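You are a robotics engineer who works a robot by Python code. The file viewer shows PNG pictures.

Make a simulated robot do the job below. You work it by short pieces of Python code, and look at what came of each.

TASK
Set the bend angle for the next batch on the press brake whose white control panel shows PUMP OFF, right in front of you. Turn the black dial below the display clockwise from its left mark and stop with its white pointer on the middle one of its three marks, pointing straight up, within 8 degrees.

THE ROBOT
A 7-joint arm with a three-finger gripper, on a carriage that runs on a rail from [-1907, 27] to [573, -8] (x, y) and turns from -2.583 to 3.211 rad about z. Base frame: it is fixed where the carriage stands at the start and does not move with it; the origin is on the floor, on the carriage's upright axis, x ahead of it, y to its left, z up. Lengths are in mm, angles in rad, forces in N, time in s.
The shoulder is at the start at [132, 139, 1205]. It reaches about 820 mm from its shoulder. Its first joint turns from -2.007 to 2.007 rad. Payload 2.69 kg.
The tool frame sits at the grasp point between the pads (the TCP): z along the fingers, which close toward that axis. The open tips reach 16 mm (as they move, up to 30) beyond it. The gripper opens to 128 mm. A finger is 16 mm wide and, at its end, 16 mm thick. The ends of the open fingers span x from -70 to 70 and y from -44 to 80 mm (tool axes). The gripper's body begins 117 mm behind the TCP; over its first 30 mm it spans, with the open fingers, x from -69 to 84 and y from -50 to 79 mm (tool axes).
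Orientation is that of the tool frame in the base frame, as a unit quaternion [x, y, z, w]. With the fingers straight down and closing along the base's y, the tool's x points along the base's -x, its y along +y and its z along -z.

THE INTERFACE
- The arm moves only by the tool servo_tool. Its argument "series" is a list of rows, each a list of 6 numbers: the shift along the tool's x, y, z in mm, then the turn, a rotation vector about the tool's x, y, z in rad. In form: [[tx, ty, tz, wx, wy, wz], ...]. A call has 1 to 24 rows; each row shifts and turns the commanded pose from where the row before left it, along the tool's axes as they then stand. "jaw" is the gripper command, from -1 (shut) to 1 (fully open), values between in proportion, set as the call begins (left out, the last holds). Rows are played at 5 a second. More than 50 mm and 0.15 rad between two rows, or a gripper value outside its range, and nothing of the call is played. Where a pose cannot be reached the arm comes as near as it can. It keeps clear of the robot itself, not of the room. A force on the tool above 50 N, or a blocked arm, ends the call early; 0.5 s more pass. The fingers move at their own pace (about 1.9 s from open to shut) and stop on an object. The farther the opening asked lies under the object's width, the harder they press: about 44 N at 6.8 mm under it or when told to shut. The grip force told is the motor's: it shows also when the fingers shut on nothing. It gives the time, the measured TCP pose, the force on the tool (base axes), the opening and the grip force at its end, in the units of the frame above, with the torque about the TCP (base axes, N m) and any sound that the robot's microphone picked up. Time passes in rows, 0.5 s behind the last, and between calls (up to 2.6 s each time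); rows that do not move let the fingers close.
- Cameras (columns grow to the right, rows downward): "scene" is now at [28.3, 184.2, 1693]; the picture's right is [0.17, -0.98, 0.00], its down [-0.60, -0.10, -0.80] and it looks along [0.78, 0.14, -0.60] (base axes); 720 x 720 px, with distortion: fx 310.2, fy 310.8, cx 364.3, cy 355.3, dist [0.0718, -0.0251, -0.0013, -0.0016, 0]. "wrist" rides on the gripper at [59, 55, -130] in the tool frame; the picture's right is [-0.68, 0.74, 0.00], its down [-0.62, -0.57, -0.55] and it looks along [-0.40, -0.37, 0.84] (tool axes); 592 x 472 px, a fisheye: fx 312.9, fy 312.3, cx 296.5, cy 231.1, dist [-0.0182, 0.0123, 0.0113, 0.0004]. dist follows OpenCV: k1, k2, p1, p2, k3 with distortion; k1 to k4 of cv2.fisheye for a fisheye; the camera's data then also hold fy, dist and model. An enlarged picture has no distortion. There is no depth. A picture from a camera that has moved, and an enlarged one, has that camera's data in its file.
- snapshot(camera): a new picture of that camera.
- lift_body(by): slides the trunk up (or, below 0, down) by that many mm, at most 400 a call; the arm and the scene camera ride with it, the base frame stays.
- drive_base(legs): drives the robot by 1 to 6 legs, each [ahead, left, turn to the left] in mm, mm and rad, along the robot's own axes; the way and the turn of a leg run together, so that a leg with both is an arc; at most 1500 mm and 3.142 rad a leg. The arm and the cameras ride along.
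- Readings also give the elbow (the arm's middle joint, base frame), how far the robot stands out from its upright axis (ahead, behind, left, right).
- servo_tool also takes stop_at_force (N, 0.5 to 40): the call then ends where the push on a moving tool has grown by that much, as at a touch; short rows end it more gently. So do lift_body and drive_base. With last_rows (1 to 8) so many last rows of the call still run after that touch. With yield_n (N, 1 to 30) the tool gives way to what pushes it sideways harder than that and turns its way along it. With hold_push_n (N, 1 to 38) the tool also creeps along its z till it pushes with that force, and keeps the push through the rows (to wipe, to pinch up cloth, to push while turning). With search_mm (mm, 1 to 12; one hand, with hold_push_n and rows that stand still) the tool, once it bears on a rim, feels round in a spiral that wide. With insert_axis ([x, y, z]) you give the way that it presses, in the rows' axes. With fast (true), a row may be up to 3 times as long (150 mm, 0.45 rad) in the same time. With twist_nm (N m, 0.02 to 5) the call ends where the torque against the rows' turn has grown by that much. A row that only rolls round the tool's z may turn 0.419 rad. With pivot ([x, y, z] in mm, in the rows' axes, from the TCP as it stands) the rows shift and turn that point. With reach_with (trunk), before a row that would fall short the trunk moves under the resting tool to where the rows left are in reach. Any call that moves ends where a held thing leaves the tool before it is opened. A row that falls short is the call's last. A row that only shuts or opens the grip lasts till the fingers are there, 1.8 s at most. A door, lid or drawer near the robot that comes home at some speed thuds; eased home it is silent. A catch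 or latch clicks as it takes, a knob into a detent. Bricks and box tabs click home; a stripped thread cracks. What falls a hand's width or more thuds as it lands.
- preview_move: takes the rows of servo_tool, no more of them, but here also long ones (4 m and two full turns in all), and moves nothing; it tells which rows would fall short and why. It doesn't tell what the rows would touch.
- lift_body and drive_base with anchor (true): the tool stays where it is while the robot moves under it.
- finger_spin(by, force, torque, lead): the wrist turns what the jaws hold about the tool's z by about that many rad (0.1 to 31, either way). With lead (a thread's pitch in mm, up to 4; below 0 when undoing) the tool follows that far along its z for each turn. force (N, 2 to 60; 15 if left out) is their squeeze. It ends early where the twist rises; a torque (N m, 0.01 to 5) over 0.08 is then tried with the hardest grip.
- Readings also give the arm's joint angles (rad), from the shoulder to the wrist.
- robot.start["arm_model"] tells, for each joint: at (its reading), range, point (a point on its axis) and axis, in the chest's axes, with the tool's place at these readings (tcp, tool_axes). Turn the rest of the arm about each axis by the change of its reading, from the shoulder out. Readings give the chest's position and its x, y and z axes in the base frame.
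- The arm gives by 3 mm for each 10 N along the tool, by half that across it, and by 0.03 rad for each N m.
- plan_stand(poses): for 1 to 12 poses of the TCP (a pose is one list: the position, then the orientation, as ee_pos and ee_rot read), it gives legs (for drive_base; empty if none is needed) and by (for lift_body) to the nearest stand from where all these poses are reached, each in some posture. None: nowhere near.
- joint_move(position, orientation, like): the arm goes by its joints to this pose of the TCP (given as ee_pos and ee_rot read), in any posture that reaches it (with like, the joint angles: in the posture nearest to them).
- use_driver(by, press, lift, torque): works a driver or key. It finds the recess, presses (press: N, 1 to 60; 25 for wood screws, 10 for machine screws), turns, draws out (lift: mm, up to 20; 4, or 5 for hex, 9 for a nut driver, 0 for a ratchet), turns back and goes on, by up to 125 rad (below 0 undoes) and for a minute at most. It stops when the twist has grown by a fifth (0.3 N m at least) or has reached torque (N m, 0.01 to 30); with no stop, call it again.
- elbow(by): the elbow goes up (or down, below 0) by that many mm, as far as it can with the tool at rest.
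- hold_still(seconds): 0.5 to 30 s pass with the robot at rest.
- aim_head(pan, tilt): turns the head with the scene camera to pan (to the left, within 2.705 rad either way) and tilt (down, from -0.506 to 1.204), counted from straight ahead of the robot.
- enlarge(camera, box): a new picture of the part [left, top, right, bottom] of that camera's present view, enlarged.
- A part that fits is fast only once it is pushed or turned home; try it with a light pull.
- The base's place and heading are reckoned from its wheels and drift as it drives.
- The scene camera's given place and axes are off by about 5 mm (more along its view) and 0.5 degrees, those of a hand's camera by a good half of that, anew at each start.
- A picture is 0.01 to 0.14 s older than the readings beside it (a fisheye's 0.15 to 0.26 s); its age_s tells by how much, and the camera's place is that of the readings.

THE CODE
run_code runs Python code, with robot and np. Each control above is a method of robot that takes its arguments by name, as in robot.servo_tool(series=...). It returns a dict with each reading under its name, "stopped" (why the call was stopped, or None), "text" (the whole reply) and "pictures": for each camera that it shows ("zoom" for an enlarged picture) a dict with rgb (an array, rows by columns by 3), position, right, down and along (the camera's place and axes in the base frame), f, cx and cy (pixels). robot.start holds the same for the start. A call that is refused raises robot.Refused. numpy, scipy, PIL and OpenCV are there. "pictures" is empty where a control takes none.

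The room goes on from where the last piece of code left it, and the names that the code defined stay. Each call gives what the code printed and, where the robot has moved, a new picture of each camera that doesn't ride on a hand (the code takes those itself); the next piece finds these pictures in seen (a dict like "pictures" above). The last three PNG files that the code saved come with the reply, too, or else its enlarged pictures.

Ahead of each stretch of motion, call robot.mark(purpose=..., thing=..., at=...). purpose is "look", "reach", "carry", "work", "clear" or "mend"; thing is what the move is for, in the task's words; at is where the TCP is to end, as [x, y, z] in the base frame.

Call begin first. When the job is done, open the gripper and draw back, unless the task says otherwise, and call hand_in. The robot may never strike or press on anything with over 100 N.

Request:
begin()

```text
The code runs in /workdir/runs/start0.
time_s: 0.0
ee_pos: [247.0, 364.8, 1368.4]
ee_rot: [0.0, 1.0, 0.002, 0.0]
force: [0.1, 0.8, -0.8]
torque: [0.02, -0.02, 0.0]
width: 127.9
gripper_force: 0.0
joint angles: [-1.093, -0.002, 0.098, 0.981, -1.295, 2.861, -0.201]
elbow: [161.0, 196.0, 1507.0]
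trunk travel left (down, up): [-842.0, 148.0]
robot x, y, heading: [-1.3, -4.3, -0.003]
stands out: [785.0, 2119.0, 452.0, 219.0]
chest position: [0.2, -0.2, 1226.0]
chest axes: [[1.0, 0.0, 0.0], [0.0, 1.0, 0.0], [0.0, 0.0, 1.0]]
head pan, tilt: [0.173, 0.649]
at 0 s; pictures: scene
```

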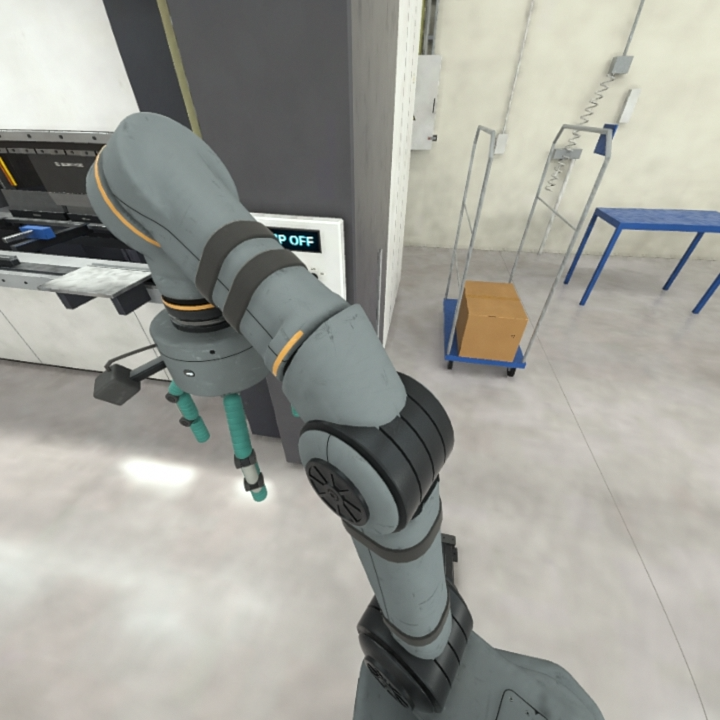

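```python
import json
from PIL import Image
s=robot.start
for k,v in s.items():
    if k!='pictures': print(k, v)
print({k:{kk:(vv if kk!='rgb' else vv.shape) for kk,vv in v.items()} for k,v in s['pictures'].items()})
w=robot.snapshot(camera='wrist')
print(w['text'])
Image.fromarray(w['pictures']['wrist']['rgb']).save('w0.png')
z=robot.enlarge(camera='scene',box=[230,180,390,340])
print(z['text'])
Image.fromarray(z['pictures']['zoom']['rgb']).save('z0.png')
print({kk:(vv if kk!='rgb' else vv.shape) for kk,vv in z['pictures']['zoom'].items()})
```

```text
stopped None
text time_s: 0.0
ee_pos: [247.0, 364.8, 1368.4]
ee_rot: [0.0, 1.0, 0.002, 0.0]
force: [0.1, 0.8, -0.8]
torque: [0.02, -0.02, 0.0]
width: 127.9
gripper_force: 0.0
joint angles: [-1.093, -0.002, 0.098, 0.981, -1.295, 2.861, -0.201]
elbow: [161.0, 196.0, 1507.0]
trunk travel left (down, up): [-842.0, 148.0]
robot x, y, heading: [-1.3, -4.3, -0.003]
stands out: [785.0, 2119.0, 452.0, 219.0]
chest position: [0.2, -0.2, 1226.0]
chest axes: [[1.0, 0.0, 0.0], [0.0, 1.0, 0.0], [0.0, 0.0, 1.0]]
head pan, tilt: [0.173, 0.649]
time_s 0.0
ee_pos [247.0, 364.8, 1368.4]
ee_rot [0.0, 1.0, 0.002, 0.0]
force [0.1, 0.8, -0.8]
torque [0.02, -0.02, 0.0]
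width 127.9
gripper_force 0.0
joint angles [-1.093, -0.002, 0.098, 0.981, -1.295, 2.861, -0.201]
elbow [161.0, 196.0, 1507.0]
trunk travel left (down, up) [-842.0, 148.0]
robot x, y, heading [-1.3, -4.3, -0.003]
stands out [785.0, 2119.0, 452.0, 219.0]
chest position [0.2, -0.2, 1226.0]
chest axes [[1.0, 0.0, 0.0], [0.0, 1.0, 0.0], [0.0, 0.0, 1.0]]
head pan, tilt [0.173, 0.649]
arm_model {'at': [-1.09275, -0.00122, 0.09739, 0.98053, -1.29451, 2.8599, -0.20054], 'range': [[-1.95477, 1.95477], [-2.35619, 2.35619], [-0.31416, 2.70526], [0.03491, 2.56563], [-2.86234, 2.86234], [-2.86234, 2.86234], [-3.00197, 3.00197]], 'point': [[60.0, 0.0, -100.0], [132.2, 139.4, -20.0], [132.2, 139.4, 0.0], [161.1, 195.3, 282.4], [183.6, 238.9, 348.6], [247.7, 363.0, 423.6], [247.8, 363.2, 353.6]], 'axis': [[0.0, 0.0, -1.0], [0.0, 0.0, -1.0], [-0.8884, 0.459, 0.0], [-0.8884, 0.459, 0.0], [0.4044, 0.7827, 0.4731], [0.1733, 0.8501, -0.4974], [0.0014, 0.003, -1.0]], 'slides': [False, False, False, False, False, False, False], 'tcp': [248.1, 363.8, 143.6], 'tool_axes': [[-1.0, 0.0001, -0.0014], [0.0001, 1.0, 0.003], [0.0014, 0.003, -1.0]]}
{'scene': {'position': array([  28.3,  184.2, 1693. ]), 'right': array([ 0.1723, -0.985 ,  0.    ]), 'down': array([-0.5951, -0.1041, -0.7969]), 'along': array([ 0.7849,  0.1373, -0.6042]), 'f': 310.2, 'cx': 364.3, 'cy': 355.3, 'fy': 310.8, 'dist': array([ 0.0718, -0.0251, -0.0013, -0.0016,  0.    ]), 'model': 'radial', 'age_s': 0.092, 'rgb': (720, 720, 3)}, 'wrist': {'position': array([ 188.4,  417.5, 1499.7]), 'right': array([0.6764, 0.7366, 0.0032]), 'down': array([ 0.6149, -0.567 ,  0.5482]), 'along': array([ 0.4056, -0.3687, -0.8363]), 'f': 312.9, 'cx': 296.5, 'cy': 231.1, 'fy': 312.3, 'dist': array([-0.0182,  0.0123,  0.0113,  0.0004]), 'model': 'fisheye',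 'age_s': 0.162, 'rgb': (472, 592, 3)}}
taken
4.55 times; it has an f, cx and cy of its own
{'position': array([  28.3,  184.2, 1693. ]), 'right': array([ 0.1723, -0.985 ,  0.    ]), 'down': array([-0.5951, -0.1041, -0.7969]), 'along': array([ 0.7849,  0.1373, -0.6042]), 'f': 1412.8, 'cx': 602.9, 'cy': 784.0, 'age_s': 0.092, 'rgb': (720, 720, 3)}
at 0 s; pictures: w0.png, z0.png
```

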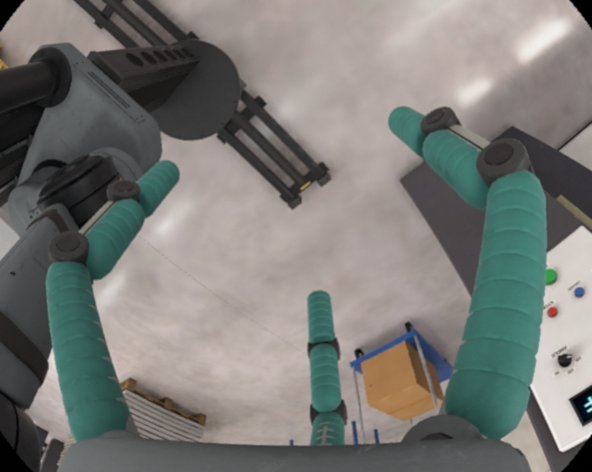

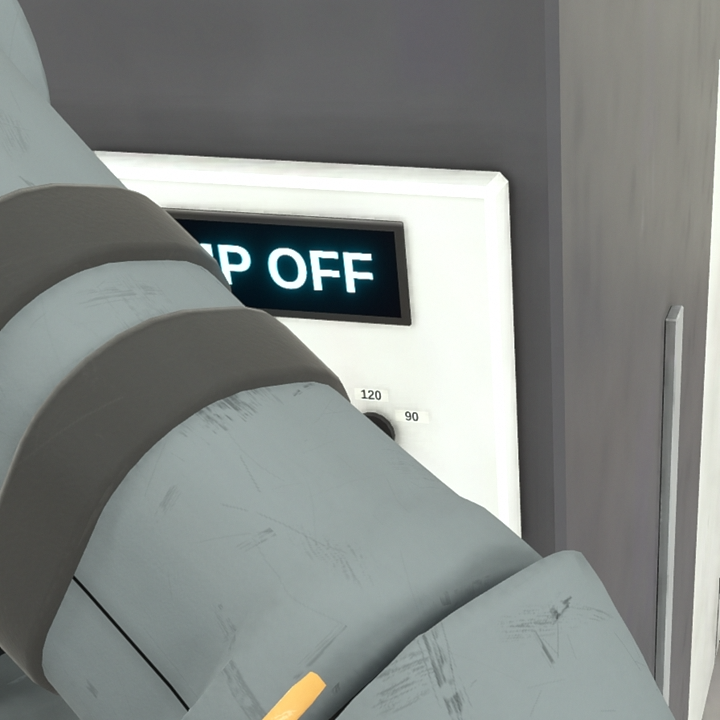

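```python
Z0=z['pictures']['zoom']
W0=w['pictures']['wrist']
z1=robot.enlarge(camera='wrist',box=[512,310,592,410]); Z1=z1['pictures']['zoom']
print(z1['text'],{kk:(vv if kk!='rgb' else vv.shape) for kk,vv in Z1.items()})
Image.fromarray(Z1['rgb']).save('z1.png')
z2=robot.enlarge(camera='wrist',box=[400,210,592,472]); Z2=z2['pictures']['zoom']
print(z2['text'],{kk:(vv if kk!='rgb' else vv.shape) for kk,vv in Z2.items()})
Image.fromarray(Z2['rgb']).save('z2.png')
z3=robot.enlarge(camera='scene',box=[260,205,360,305]); Z3=z3['pictures']['zoom']
print(z3['text'],{kk:(vv if kk!='rgb' else vv.shape) for kk,vv in Z3.items()})
Image.fromarray(Z3['rgb']).save('z3.png')
```

```text
2.43 times; it has an f, cx and cy of its own {'position': array([ 188.4,  417.5, 1499.7]), 'right': array([0.6764, 0.7366, 0.0032]), 'down': array([ 0.6149, -0.567 ,  0.5482]), 'along': array([ 0.4056, -0.3687, -0.8363]), 'f': 759.8, 'cx': -647.2, 'cy': -198.6, 'age_s': 0.162, 'rgb': (592, 592, 3)}
0.84 times; it has an f, cx and cy of its own {'position': array([ 188.4,  417.5, 1499.7]), 'right': array([0.6764, 0.7366, 0.0032]), 'down': array([ 0.6149, -0.567 ,  0.5482]), 'along': array([ 0.4056, -0.3687, -0.8363]), 'f': 263.9, 'cx': 25.9, 'cy': 25.9, 'age_s': 0.162, 'rgb': (592, 592, 3)}
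7.27 times; it has an f, cx and cy of its own {'position': array([  28.3,  184.2, 1693. ]), 'right': array([ 0.1723, -0.985 ,  0.    ]), 'down': array([-0.5951, -0.1041, -0.7969]), 'along': array([ 0.7849,  0.1373, -0.6042]), 'f': 2256.2, 'cx': 749.7, 'cy': 1076.6, 'age_s': 0.092, 'rgb': (720, 720, 3)}
at 0 s; pictures: z1.png, z2.png, z3.png
```

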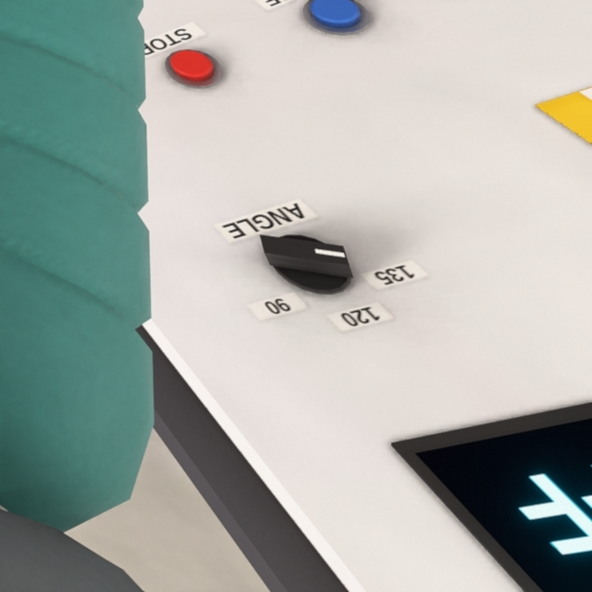

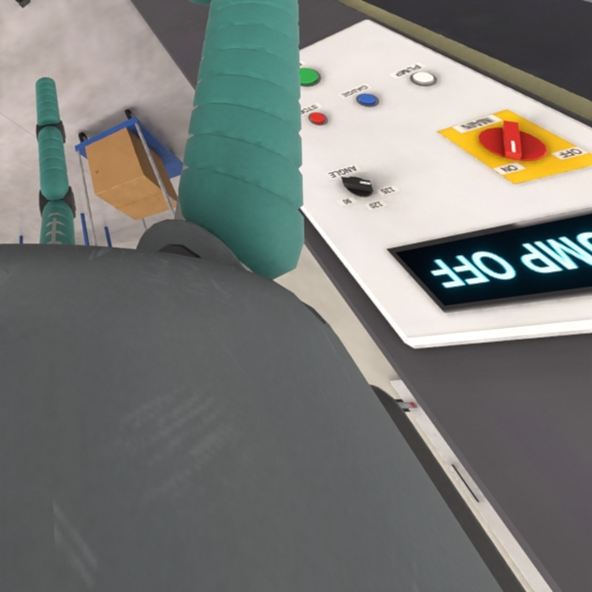

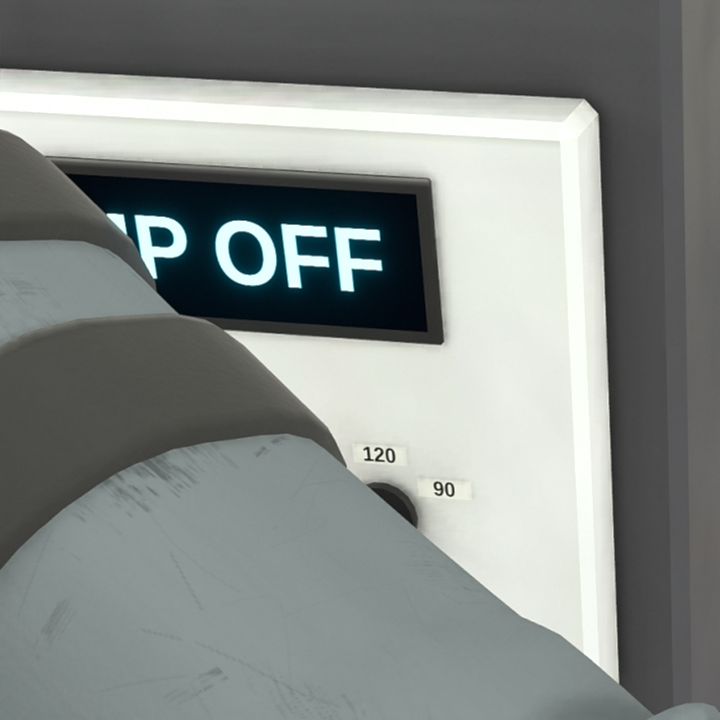

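```python
np.set_printoptions(precision=3,suppress=True)
def ray(P,u,v):
    d=P['along']+P['right']*(u-P['cx'])/P['f']+P['down']*(v-P['cy'])/P.get('fy',P['f'])
    return np.array(P['position'],float),d/np.linalg.norm(d)
def tri(*rs):
    A=np.zeros((3,3));b=np.zeros(3)
    for o,d in rs:
        M=np.eye(3)-np.outer(d,d);A+=M;b+=M@o
    p=np.linalg.solve(A,b)
    return p,[round(float(np.linalg.norm(np.cross(p-o,d))),1) for o,d in rs]
def proj(P,p):
    q=np.array(p)-P['position']; zz=q@P['along']
    return np.array([P['cx']+P['f']*(q@P['right'])/zz,P['cy']+P.get('fy',P['f'])*(q@P['down'])/zz])
print('120',tri(ray(Z3,379,455),ray(Z1,361,318)))
print('90',tri(ray(Z3,444,489),ray(Z1,277,306)))
print('dispBR',tri(ray(Z3,443,343),ray(Z1,391,443)))
print('dispBRin',tri(ray(Z3,427,331),ray(Z1,416,453)))
print('dispTR',tri(ray(Z3,431,180),ray(Z2,443,311)))
print('Fbot',tri(ray(Z3,347,290),ray(Z1,537,477)))
print('O',tri(ray(Z3,245,253),ray(Z2,492,267)))
print('corner',tri(ray(Z3,560,141),ray(Z2,414,336)))
```

```text
120 (array([ 983.418,  522.524, 1290.683]), [3.6, 3.6])
90 (array([ 983.744,  492.82 , 1275.755]), [4.1, 4.1])
dispBR (array([ 986.187,  488.189, 1343.64 ]), [3.8, 3.8])
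dispBRin (array([ 982.348,  493.847, 1350.008]), [3.7, 3.7])
dispTR (array([ 988.462,  488.107, 1413.2  ]), [3.6, 3.6])
Fbot (array([ 980.879,  528.27 , 1366.78 ]), [3.6, 3.6])
O (array([ 973.974,  570.254, 1382.694]), [3.6, 3.6])
corner (array([1007.636,  436.924, 1428.402]), [1.3, 1.3])
at 0 s; pictures: none, as the robot has not moved
```

```python
def plane_n(P,a,b):
    n=np.cross(ray(P,*a)[1],ray(P,*b)[1]);return n/np.linalg.norm(n)
def hdir(P,a,b):
    d=np.cross(plane_n(P,a,b),[0,0,1]);d/=np.linalg.norm(d)
    if d[1]<0:d=-d
    return d,np.degrees(np.arctan2(-d[0],d[1]))
print(hdir(Z3,(50,157),(431,179)))
print(hdir(Z3,(0,69),(583,99)))
print(hdir(Z3,(225,329),(443,344)))
print(hdir(Z1,(391,443),(591,402)))
print(hdir(Z2,(443,311),(591,290)))
print(hdir(Z2,(414,348),(591,333)))
n1=plane_n(Z3,(599,115),(618,680)); n2=plane_n(Z1,(143,326),(347,591))
v=np.cross(n1,n2);print(v/np.linalg.norm(v), n1,n2)
for b in ([200,330,420,550],[0,100,260,360]):
    zz=robot.enlarge(camera='scene',box=b)
```

```text
(array([ 0.021,  1.   , -0.   ]), np.float64(-1.2025960654563552))
(array([ 0.021,  1.   , -0.   ]), np.float64(-1.1928099527561942))
(array([ 0.019,  1.   , -0.   ]), np.float64(-1.111542536650345))
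(array([ 0.004,  1.   , -0.   ]), np.float64(-0.23083772115837764))
(array([-0.103,  0.995, -0.   ]), np.float64(5.886232003298434))
(array([ 0.066,  0.998, -0.   ]), np.float64(-3.7998096339962912))
[ 0.001 -0.005  1.   ] [-0.233  0.972  0.005] [ 0.002 -1.    -0.005]
at 0 s; pictures: 007_zoom.png, 008_zoom.png
```

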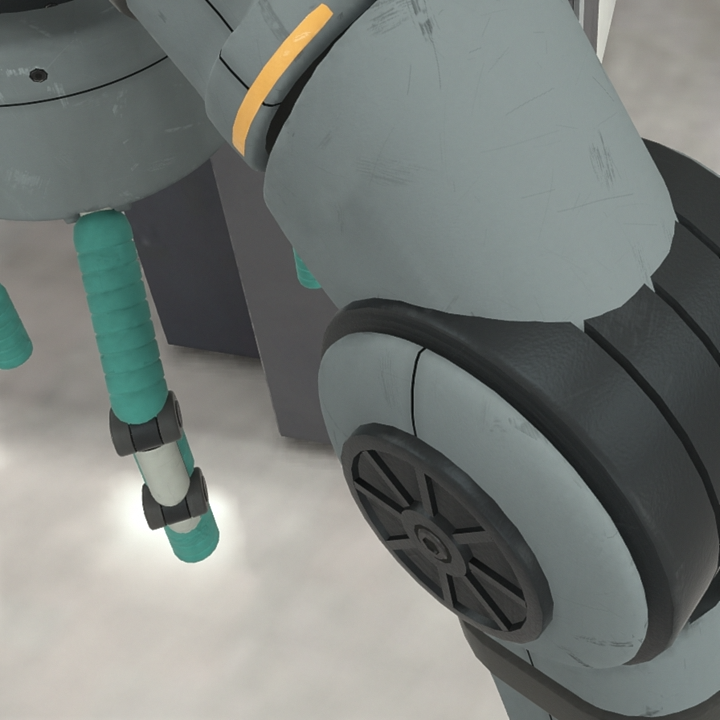

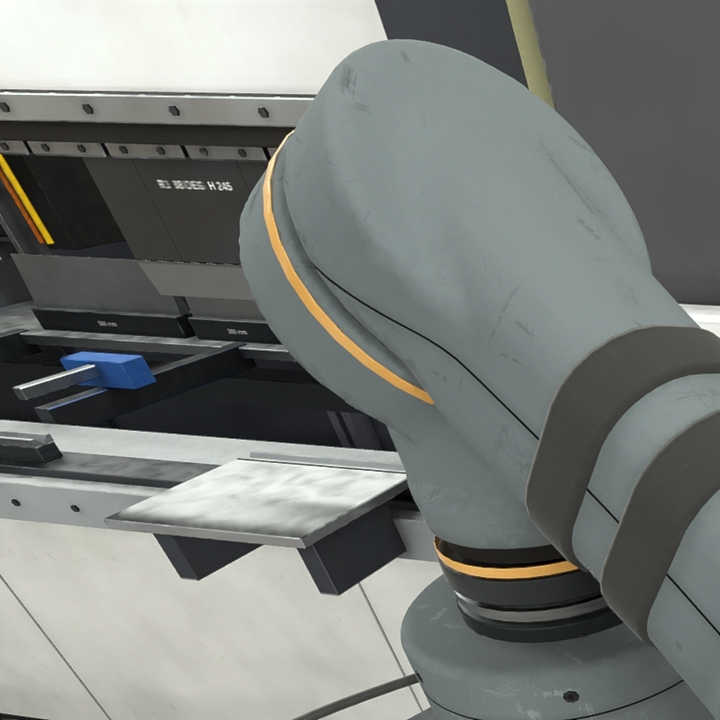

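```python
from scipy.spatial.transform import Rotation as Rot, Slerp
from scipy.optimize import least_squares
zz=robot.enlarge(camera='scene',box=[200,330,420,550])['pictures']['zoom']
o,d=ray(zz,280,437); print('column floor corner',o-d*o[2]/d[2])
AM=s['arm_model']
def fk(q,chest):
    R=np.eye(3);t=np.zeros(3);pts=[]
    for i in range(7):
        p=np.array(AM['point'][i]);a=np.array(AM['axis'][i]);a=a/np.linalg.norm(a)
        pts.append(R@p+t+chest)
        Ri=Rot.from_rotvec(a*(q[i]-AM['at'][i])).as_matrix()
        t=t+R@(p-Ri@p);R=R@Ri
    return R@np.array(AM['tcp'])+t+chest, R@np.array(AM['tool_axes']).T, np.array(pts)
hd=np.radians(-0.9)
N=np.array([np.cos(hd),np.sin(hd),0]); LEFT=np.array([-np.sin(hd),np.cos(hd),0]); UP=np.array([0,0,1.])
def Rtool(ang_deg,sign=-1):
    a=np.radians(ang_deg)  # bar's angle, counter-clockwise from up as the robot sees it
    x=sign*(np.cos(a)*UP+np.sin(a)*LEFT); return np.column_stack([x,np.cross(N,x),N])
D=np.array([965,522,1254.])
for sign in(-1,1):
    poses=[list(D-N*b)+list(Rot.from_matrix(Rtool(a,sign)).as_quat()) for b,a in((150,52),(-30,52),(-30,0),(120,0))]
    print(sign,robot.plan_stand(poses=[[float(x) for x in p] for p in poses])['text'])
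lo,hi=np.array(AM['range']).T
def ik(p,R,q0,chest,w=3.):
    def f(q):
        pp,RR,_=fk(q,chest)
        return np.r_[pp-p,300*Rot.from_matrix(RR@R.T).as_rotvec(),w*(q-q0)]
    r=least_squares(f,np.clip(q0,lo+1e-4,hi-1e-4),bounds=(lo,hi))
    return r.x,np.linalg.norm(r.fun[:6])
for adv in (200,300,400):
  for sign in (-1,1):
    chest=np.array([adv,-0.014*adv,1226.])
    q=np.array(AM['at']);p0,R0,_=fk(q,chest)
    R1=Rtool(52,sign);p1=D-N*150
    sl=Slerp([0,1],Rot.from_matrix([R0,R1]));em=0
    for t in np.linspace(0,1,21)[1:]:
        q,e=ik(p0+(p1-p0)*t,sl(t).as_matrix(),q,chest);em=max(em,e)
    print(adv,sign,'pre',q,round(em,1))
    for t in np.linspace(0,1,6)[1:]: q,e=ik(p1+(D-p1)*t,R1,q,chest)
    print('   grasp',q,round(e,1),fk(q,chest)[2][3])
    for a in np.linspace(52,0,6)[1:]: q,e=ik(D,Rtool(a,sign),q,chest)
    print('   end',q,round(e,1))
```

```text
column floor corner [1071.626  852.315    0.   ]
-1 legs: [[390.9, -5.6, 0.0]]
by: 0.0
1 legs: [[390.9, -5.6, 0.0]]
by: 0.0
200 -1 pre [-0.886 -0.28   0.894  1.383 -2.274  1.519  0.964] 0.0
   grasp [-0.865 -0.038  1.303  0.477 -2.024  1.094  0.629] 0.3 [ 539.19   341.373 1268.022]
   end [-0.737 -0.204  1.392  0.279 -1.947  1.125  1.388] 0.0
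200 1 pre [-1.955  1.114  1.347  0.035 -1.468  1.075  3.002] 82.4
   grasp [-1.193  0.424  1.354  0.035 -1.375  0.945  3.002] 72.5 [ 524.915  343.338 1253.517]
   end [-1.066  0.223  1.35   0.374  1.709 -1.012  2.043] 0.9
300 -1 pre [-1.014 -0.33   0.787  1.622 -2.254  1.718  0.987] 0.0
   grasp [-0.88  -0.188  0.969  1.216 -2.263  1.394  0.94 ] 0.0 [ 583.583  341.719 1359.632]
   end [-0.772 -0.332  0.986  1.178 -2.242  1.421  1.808] 0.0
300 1 pre [-1.955  0.893  1.358  0.035 -1.762  1.469  3.002] 111.2
   grasp [-1.751  0.96   1.35   0.035 -1.414  1.002  3.002] 71.3 [ 534.305  354.923 1254.681]
   end [-1.76   0.945  1.243  0.611  1.591 -1.012  2.217] 0.3
400 -1 pre [-1.169 -0.366  0.734  1.742 -2.193  1.894  0.961] 0.0
   grasp [-0.983 -0.257  0.827  1.532 -2.279  1.613  0.996] 0.0 [ 623.553  347.433 1394.503]
   end [-0.882 -0.393  0.842  1.498 -2.26   1.639  1.869] 0.0
400 1 pre [-1.955  0.675  1.408  0.035 -2.046  1.827  3.002] 128.1
   grasp [-1.955  1.004  1.347  0.035 -1.614  1.275  3.002] 75.6 [ 568.542  374.108 1255.409]
   end [-1.955  1.383  1.204  0.035 -0.448  0.818  3.002] 207.2
at 0 s; pictures: scene, 009_zoom.png
```

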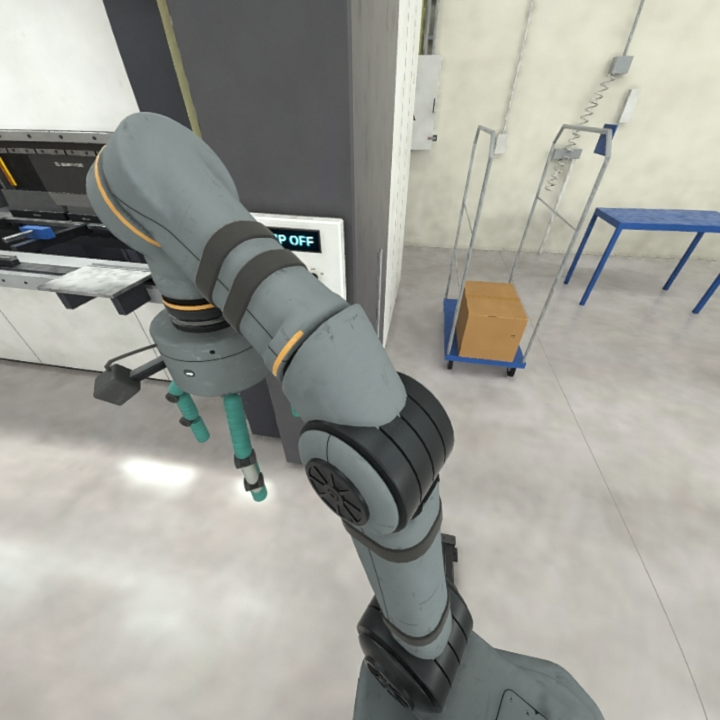

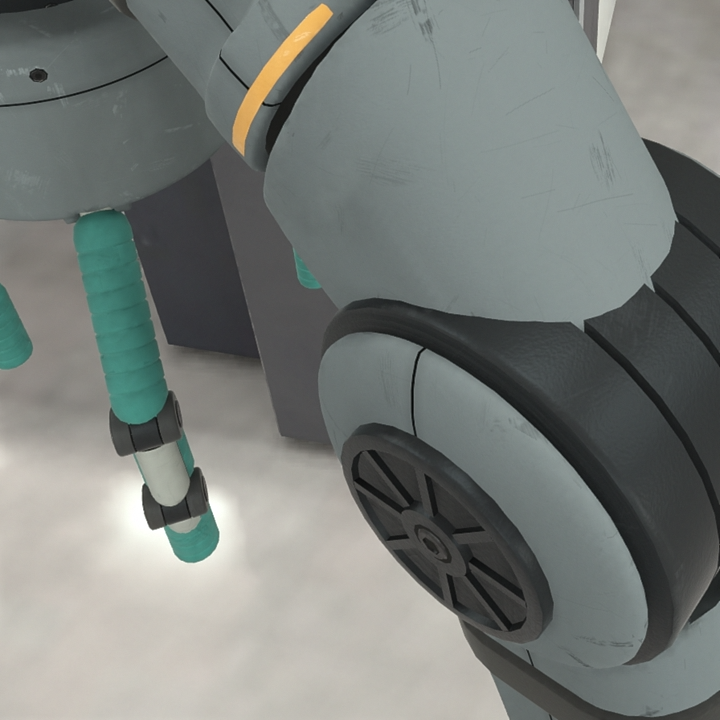

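```python
robot.mark(purpose='reach',thing='black dial below the display',at=[638,359,1368])
r=robot.drive_base(legs=[[390.9,-5.6,0.0]])
print(r['text'])
w=robot.snapshot(camera='wrist');W1=w['pictures']['wrist']
Image.fromarray(W1['rgb']).save('w1.png')
```

```text
time_s: 3.0
ee_pos: [637.9, 358.4, 1369.0]
ee_rot: [-0.003, 1.0, 0.002, 0.001]
force: [-0.4, 0.4, 0.3]
torque: [-0.02, 0.0, -0.01]
width: 127.9
gripper_force: 0.1
joint angles: [-1.093, -0.002, 0.098, 0.981, -1.295, 2.861, -0.201]
elbow: [552.5, 191.5, 1506.7]
trunk travel left (down, up): [-842.0, 148.0]
robot x, y, heading: [390.8, -6.1, 0.007]
stands out: [395.0, 2510.0, 452.0, 219.0]
chest position: [390.6, -6.5, 1224.6]
chest axes: [[1.0, 0.0044, 0.0002], [-0.0044, 1.0, 0.0002], [-0.0002, -0.0002, 1.0]]
head pan, tilt: [0.173, 0.649]
at 3 s; pictures: scene, w1.png
```

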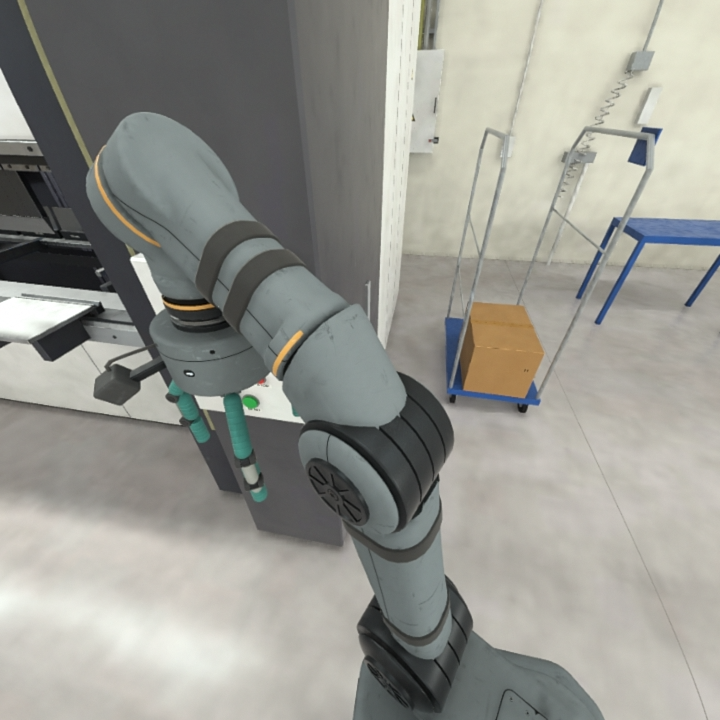

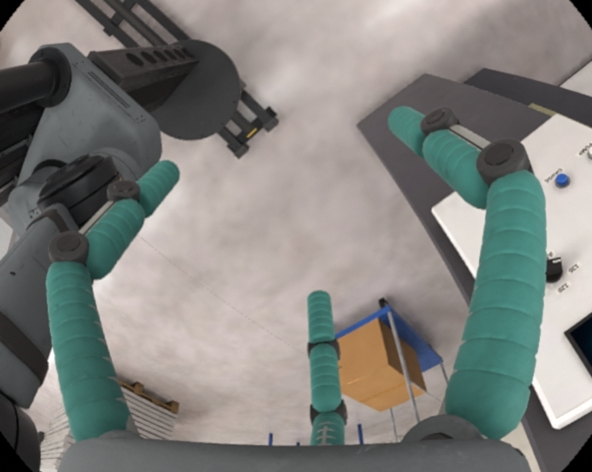

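```python
z=robot.enlarge(camera='wrist',box=[522,235,592,305]); Z4=z['pictures']['zoom'];print(z['text'])
Image.fromarray(Z4['rgb']).save('z4.png')
z=robot.enlarge(camera='wrist',box=[480,160,592,350]); Z5=z['pictures']['zoom'];print(z['text'])
Image.fromarray(Z5['rgb']).save('z5.png')
z=robot.enlarge(camera='scene',box=[190,350,310,470]); Z6=z['pictures']['zoom'];print(z['text'])
Image.fromarray(Z6['rgb']).save('z6.png')
```

```text
3.56 times; it has an f, cx and cy of its own
2.02 times; it has an f, cx and cy of its own
6.07 times; it has an f, cx and cy of its own
at 3 s; pictures: z4.png, z5.png, z6.png
```

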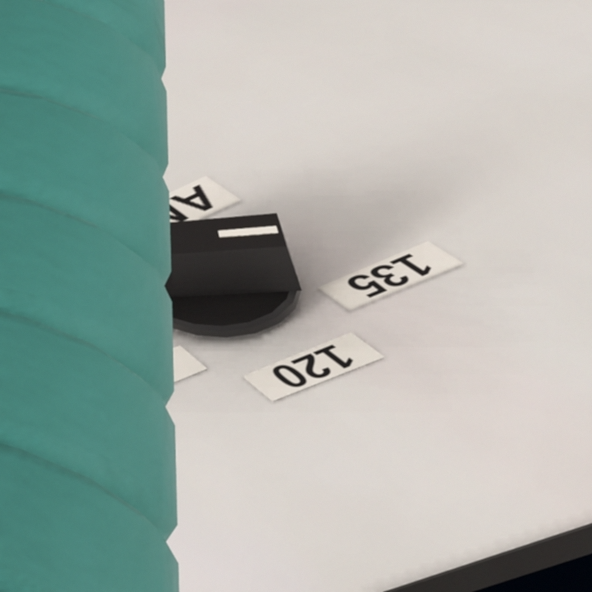

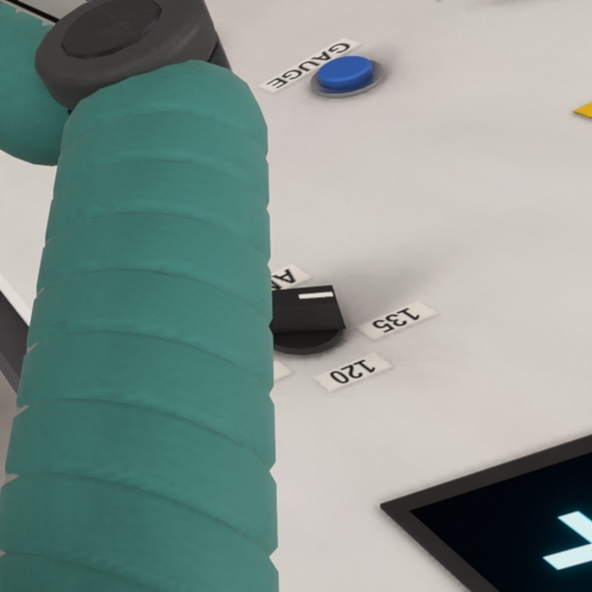

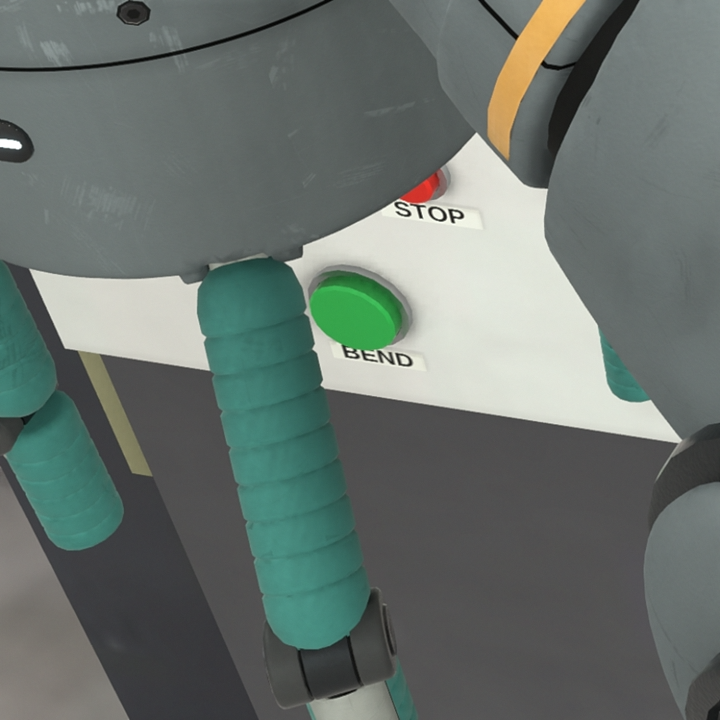

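```python
print('120',tri(ray(Z4,313,367),ray(Z1,361,318)))
print('135',tri(ray(Z4,391,275),ray(Z1,396,274)))
print('dispBR',tri(ray(Z5,380,505),ray(Z1,391,443)))
print('blue',tri(ray(Z5,345,69),ray(Z1,335,10)))
print('ptr tip',tri(ray(Z4,277,230),ray(Z1,345,255)))
print('ptr in',tri(ray(Z4,218,234),ray(Z1,315,251)))
P120=tri(ray(Z4,313,367),ray(Z1,361,318))[0]
def onpl(P,u,v,h=0,P0=None):
    P0=P120 if P0 is None else P0
    o,d=ray(P,u,v);return o+d*(((P0-N*h)-o)@N)/(d@N)
for h in (0,4,15,20,25):
    print(h,'top corners',onpl(Z4,276,213,h),onpl(Z4,285,246,h),'base corner',onpl(Z4,301,290,h),'ptr',onpl(Z4,277,230,h),onpl(Z4,218,234,h))
print([onpl(Z1,*uv) for uv in [(361,318),(396,274),(277,306),(266,220)]])
print([onpl(Z1,*uv,h=22) for uv in [(260,235),(344,246),(348,263),(265,253)]])
```

```text
120 (array([ 987.793,  521.415, 1286.51 ]), [0.3, 0.3])
135 (array([ 991.272,  553.234, 1270.193]), [0.1, 0.1])
dispBR (array([ 989.911,  486.625, 1339.849]), [0.2, 0.2])
blue (array([ 979.169,  651.437, 1127.927]), [0.5, 0.5])
ptr tip (array([ 960.54 ,  536.336, 1264.345]), [0.1, 0.1])
ptr in (array([ 959.494,  526.18 , 1259.001]), [0.3, 0.3])
0 top corners [ 988.227  549.046 1242.58 ] [ 988.131  542.946 1252.792] base corner [ 988.019  535.786 1266.251] ptr [ 988.168  545.307 1247.448] [ 988.005  534.916 1241.221]
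4 top corners [ 984.206  547.714 1245.092] [ 984.111  541.674 1255.205] base corner [ 984.     534.584 1268.532] ptr [ 984.148  544.013 1249.913] [ 983.986  533.723 1243.746]
15 top corners [ 973.147  544.053 1252.002] [ 973.055  538.177 1261.84 ] base corner [ 972.946  531.279 1274.806] ptr [ 973.09   540.452 1256.692] [ 972.933  530.441 1250.693]
20 top corners [ 968.12   542.389 1255.142] [ 968.029  536.587 1264.856] base corner [ 967.922  529.777 1277.657] ptr [ 968.064  538.833 1259.773] [ 967.909  528.95  1253.85 ]
25 top corners [ 963.093  540.724 1258.283] [ 963.003  534.997 1267.872] base corner [ 962.898  528.274 1280.509] ptr [ 963.038  537.215 1262.855] [ 962.885  527.458 1257.007]
[array([ 987.789,  521.163, 1286.375]), array([ 988.283,  552.604, 1270.967]), array([ 987.316,  491.071, 1271.096]), array([ 987.808,  522.338, 1227.419])]
[array([ 965.619,  510.533, 1241.493]), array([ 966.089,  540.421, 1258.37 ]), array([ 966.004,  535.016, 1266.642]), array([ 965.536,  505.191, 1251.007])]
at 3 s; pictures: none, as the robot has not moved
```

```python
def pose(r): return np.array(r['ee_pos'],float),Rot.from_quat(r['ee_rot']).as_matrix()
def rows_to(p0,R0,p1,R1,n,ease=True):
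    sl=Slerp([0,1],Rot.from_matrix([R0,R1]));rows=[];pp,RR=p0,R0
    v=np.ones(n)
    if ease:
        k=max(1,n//5)
        for i in range(k): v[i]=v[-1-i]=(i+1)/(k+1)
    for t in np.clip(np.cumsum(v)/v.sum(),0,1):
        p=p0+(p1-p0)*t;R=sl(t).as_matrix()
        rows.append([float(x) for x in np.r_[RR.T@(p-pp),Rot.from_matrix(RR.T@R).as_rotvec()]]);pp,RR=p,R
    return rows
D=np.array([988,522,1254.]); E=4.8
R1=Rtool(60,-1); p1=D-N*105-E*R1[:,1]
p0,R0=pose(r)
rows=rows_to(p0,R0,p1,R1,17)
print(p1,np.abs(np.linalg.norm(np.array(rows)[:,3:],axis=1)).max())
print(robot.preview_move(series=rows)['text'])
```

```text
[ 882.975  521.25  1258.157] 0.12957984646352705
every row is in reach
at 3 s; pictures: scene
```

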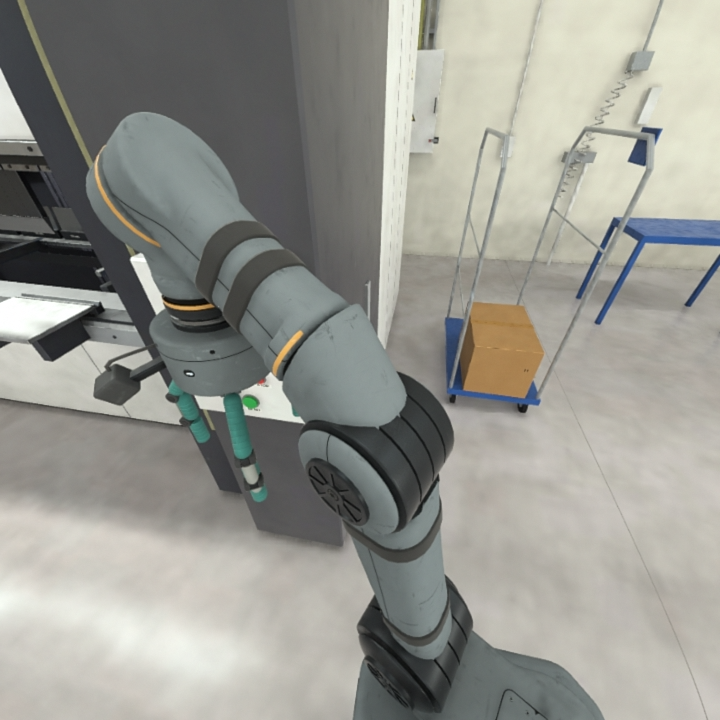

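```python
robot.mark(purpose='reach',thing='black dial below the display',at=[float(x) for x in p1])
r=robot.servo_tool(series=rows,jaw=2*46/128-1)
print(r['text'])
cmd_p,cmd_R=p1,R1
W2=robot.snapshot(camera='wrist')['pictures']['wrist']
Image.fromarray(W2['rgb']).save('w2.png')
z=robot.enlarge(camera='wrist',box=[216,90,376,250]); Z7=z['pictures']['zoom'];print(z['text'])
Image.fromarray(Z7['rgb']).save('z7.png')
```

```text
time_s: 7.0
ee_pos: [882.7, 523.5, 1258.6]
ee_rot: [-0.349, 0.616, -0.357, 0.61]
force: [0.0, 0.5, 0.8]
torque: [-0.02, 0.02, 0.0]
width: 46.5
gripper_force: 0.0
joint angles: [-1.03, -0.358, 0.756, 1.663, -2.236, 1.758, 0.836]
elbow: [572.0, 350.9, 1410.8]
joints allow a turn about the tool's z of: [3.142, -3.84]
trunk travel left (down, up): [-842.0, 148.0]
robot x, y, heading: [390.9, -6.2, 0.007]
stands out: [525.0, 2510.0, 600.0, 219.0]
chest position: [390.9, -6.4, 1224.6]
chest axes: [[1.0, 0.0044, 0.0001], [-0.0044, 1.0, 0.0001], [-0.0001, -0.0001, 1.0]]
head pan, tilt: [0.173, 0.649]
3.35 times; it has an f, cx and cy of its own
at 7 s; pictures: scene, w2.png, z7.png
```

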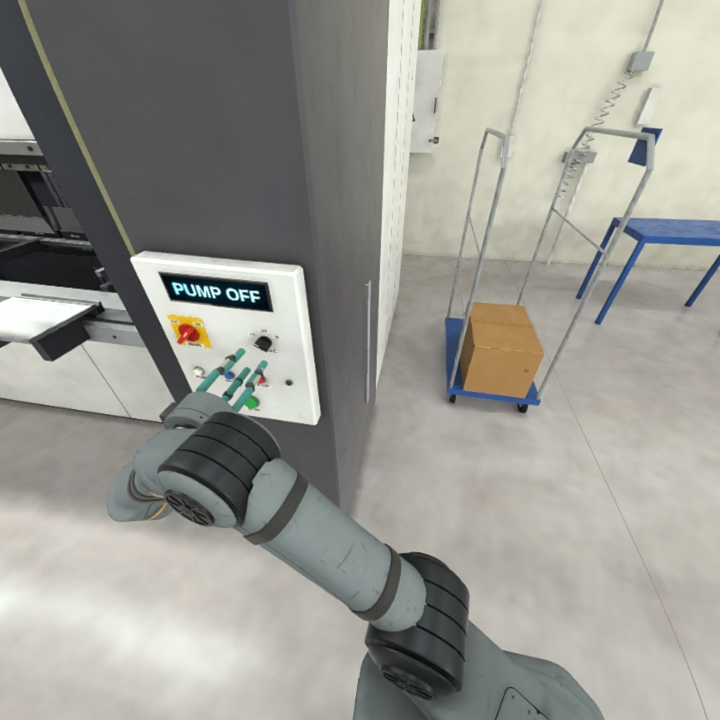

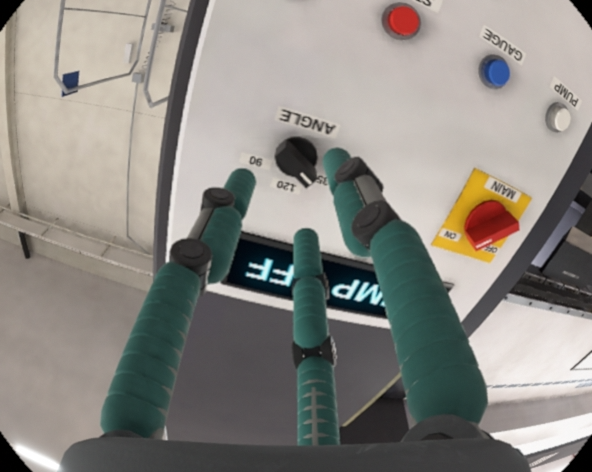

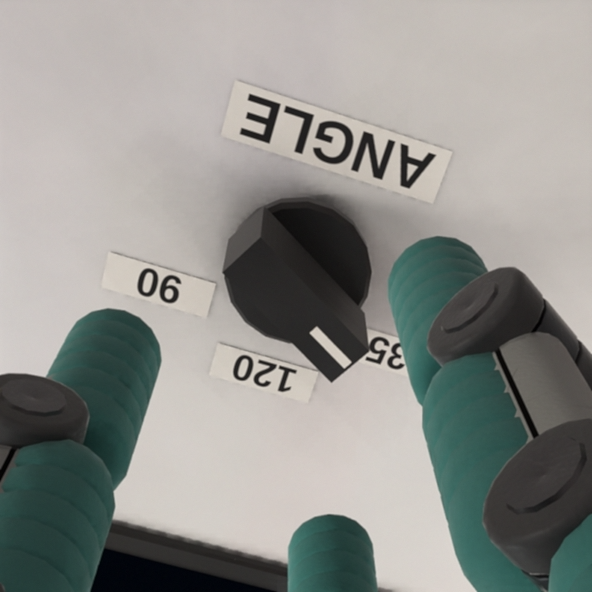

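```python
def bright(a,g=0.55): return Image.fromarray((255*(a/255.)**g).astype(np.uint8))
z=robot.enlarge(camera='wrist',box=[252,115,342,205]); Z8=z['pictures']['zoom'];print(z['text'],Z8['position'],Z7['position'])
bright(Z8['rgb']).save('z8.png')
z=robot.enlarge(camera='scene',box=[222,312,292,382]); Z9=z['pictures']['zoom'];print(z['text'])
bright(Z9['rgb'],.7).save('z9.png')
z=robot.enlarge(camera='scene',box=[120,230,330,440]); Z10=z['pictures']['zoom'];print(z['text'])
Image.fromarray(Z10['rgb']).save('z10.png')
```

```text
6.09 times; it has an f, cx and cy of its own [ 750.7  500.5 1181. ] [ 750.7  500.5 1181. ]
10.37 times; it has an f, cx and cy of its own
3.47 times; it has an f, cx and cy of its own
at 7 s; pictures: z8.png, z9.png, z10.png
```

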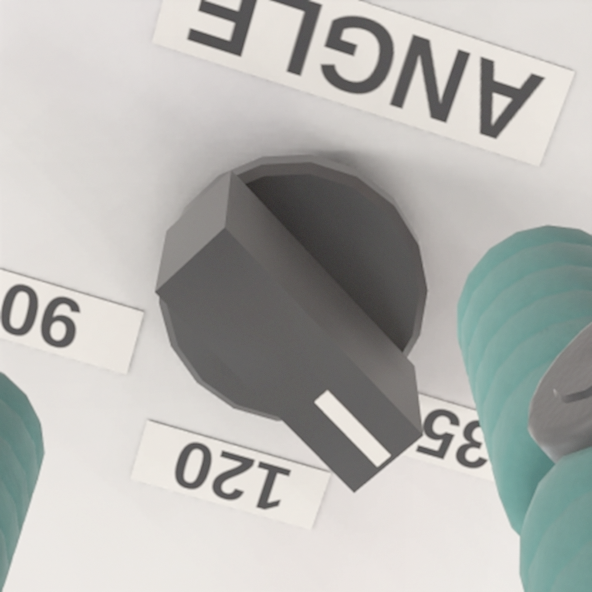

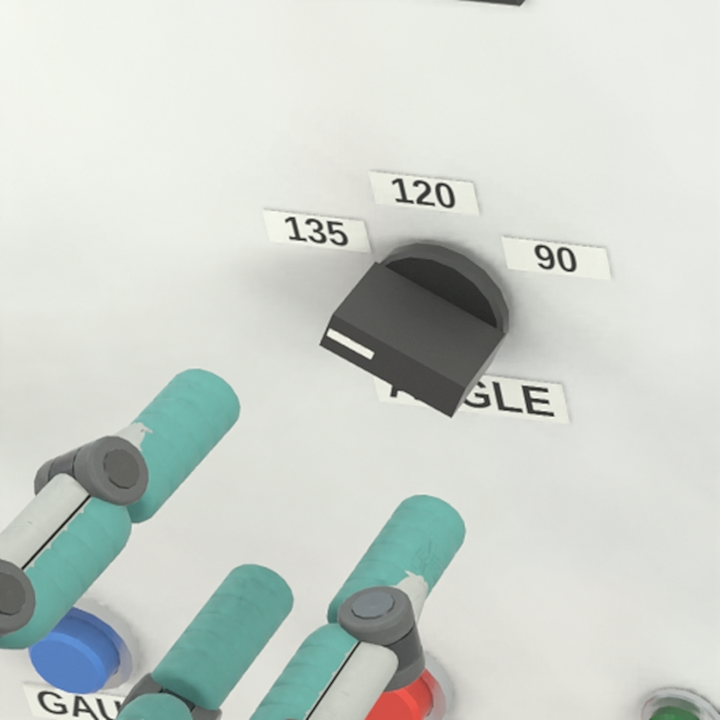

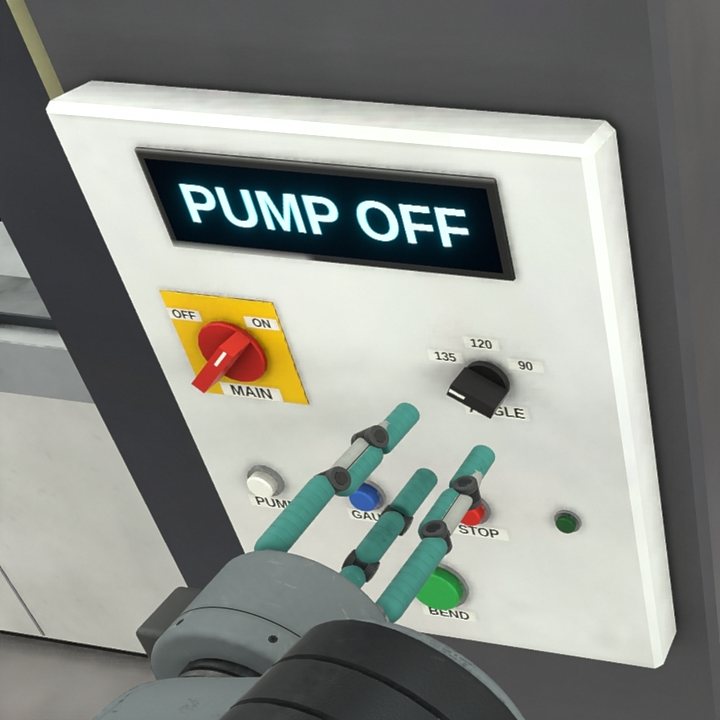

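```python
pm,Rm=pose(r)
def T(p): return Rm.T@(p-pm)
C={'tipLo':[(Z8,424,432),(Z9,320,344),(Z4,276,213)],'tipUp':[(Z8,354,492),(Z9,332,315),(Z4,285,246)],
   'tailUp':[(Z8,156,291),(Z9,465,387)],'tailLo':[(Z8,227,229),(Z9,452,417)],'tailUpBase':[(Z8,166,232),(Z9,504,332)],
   '120':[(Z8,231,474),(Z9,424,193),(Z4,313,367)],'90':[(Z7,158,285),(Z9,556,258)],'ptrin':[(Z8,321,396),(Z9,373,355),(Z4,218,234)]}
for k,v in C.items():
    p,e=tri(*[ray(*a) for a in v[:2]]);print(k,p,e,'tool',T(p),end='')
    if len(v)>2:
        p,e=tri(ray(*v[0]),ray(*v[2]));print('  | wrist-wrist',p,e,end='')
    print()
for h in (22,24,26,28):
    c=np.array([onpl(Z8,*uv,h=h) for uv in [(424,432),(354,492),(156,291),(227,229)]])
    dd=(c[0]+c[1]-c[2]-c[3])/2
    print(h,c.mean(0),T(c.mean(0)),'len',np.linalg.norm(dd),'w',np.linalg.norm(c[0]-c[1]),np.linalg.norm(c[2]-c[3]),'ang',np.degrees(np.arctan2(dd@LEFT,dd@UP)))
    # height of bar from the base corner
    o,d=ray(Z8,232,172); print('    base',tri((o,d),(c[3],N)))
# fingertips (centre of end)
for nm,a,b in [('x+ y-',(112,332),(436,512)),('y+',(432,258),(264,582)),('x- y-',(331,530),(211,386))]:
    p,e=tri(ray(Z7,*a),ray(Z9,*b));print(nm,T(p),e)
print('cam in tool',T(Z8['position']), Rm[:,2], Rot.from_matrix(R1.T@Rm).as_rotvec())
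print(hdir(Z10,(136,148),(497,179)),hdir(Z10,(174,245),(514,280)),hdir(Z10,(92,81),(606,120)),hdir(Z6,(65,349),(678,442)))
```

```text
tipLo [ 964.871  541.441 1265.387] [0.6, 0.6] tool [-19.99    3.592  81.9  ]  | wrist-wrist [ 957.163  539.08  1261.985] [0.3, 0.3]
tipUp [ 963.713  535.729 1274.976] [0.7, 0.7] tool [-19.848  -7.575  80.806]  | wrist-wrist [ 956.901  533.539 1271.539] [0.5, 0.5]
tailUp [ 963.763  506.457 1258.131] [1.2, 1.2] tool [13.921 -7.697 81.295]
tailLo [ 964.139  511.998 1248.69 ] [0.9, 0.9] tool [13.863  3.252 81.609]
tailUpBase [ 985.599  506.29  1258.337] [1.3, 1.3] tool [ 13.678  -7.837 103.131]
120 [ 993.111  523.534 1290.549] [0.8, 0.8] tool [-17.5   -27.001 110.345]  | wrist-wrist [ 986.801  521.818 1287.197] [0.4, 0.4]
90 [ 992.432  493.144 1276.246] [1.2, 1.2] tool [ 15.97  -29.887 110.117]
ptrin [ 964.035  528.16  1264.481] [0.7, 0.7] tool [-8.039 -2.295 81.252]  | wrist-wrist [ 956.47  526.05 1261.06] [0.5, 0.5]
22 [ 965.82   523.32  1262.026] [-2.644 -2.591 83.109] len 34.48648551233403 w 11.538407081938745 11.105487144631995 ang 60.15041922627106
    base (array([ 987.949,  510.96 , 1248.711]), [0.0, 0.0])
24 [ 963.817  523.107 1261.271] [-2.055 -2.056 81.11 ] len 34.16528567044841 w 11.43094079550025 11.002052983048802 ang 60.150419226270905
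    base (array([ 985.739,  510.862, 1248.081]), [0.0, 0.0])
26 [ 961.813  522.894 1260.517] [-1.466 -1.521 79.111] len 33.844085828562726 w 11.323474509061445 10.898618821465638 ang 60.15041922627114
    base (array([ 983.53 ,  510.765, 1247.45 ]), [0.0, 0.0])
28 [ 959.81   522.682 1259.762] [-0.878 -0.986 77.111] len 33.52288598667721 w 11.216008222622753 10.795184659882475 ang 60.150419226271076
    base (array([ 981.32 ,  510.667, 1246.82 ]), [0.0, 0.0])
x+ y- [ 27.425 -15.825  35.989] [2.6, 2.6]
y+ [ 0.024 32.52  37.708] [2.6, 2.6]
x- y- [-27.664 -15.543  37.109] [1.4, 1.4]
cam in tool [  60.556   54.838 -131.532] [ 1.    -0.014 -0.002] [-0.002 -0.001  0.002]
(array([ 0.015,  1.   , -0.   ]), np.float64(-0.8503250615690864)) (array([ 0.018,  1.   , -0.   ]), np.float64(-1.0558831573366252)) (array([ 0.015,  1.   , -0.   ]), np.float64(-0.8769982502028676)) (array([ 0.01,  1.  , -0.  ]), np.float64(-0.5603071755490096))
at 7 s; pictures: none, as the robot has not moved
```

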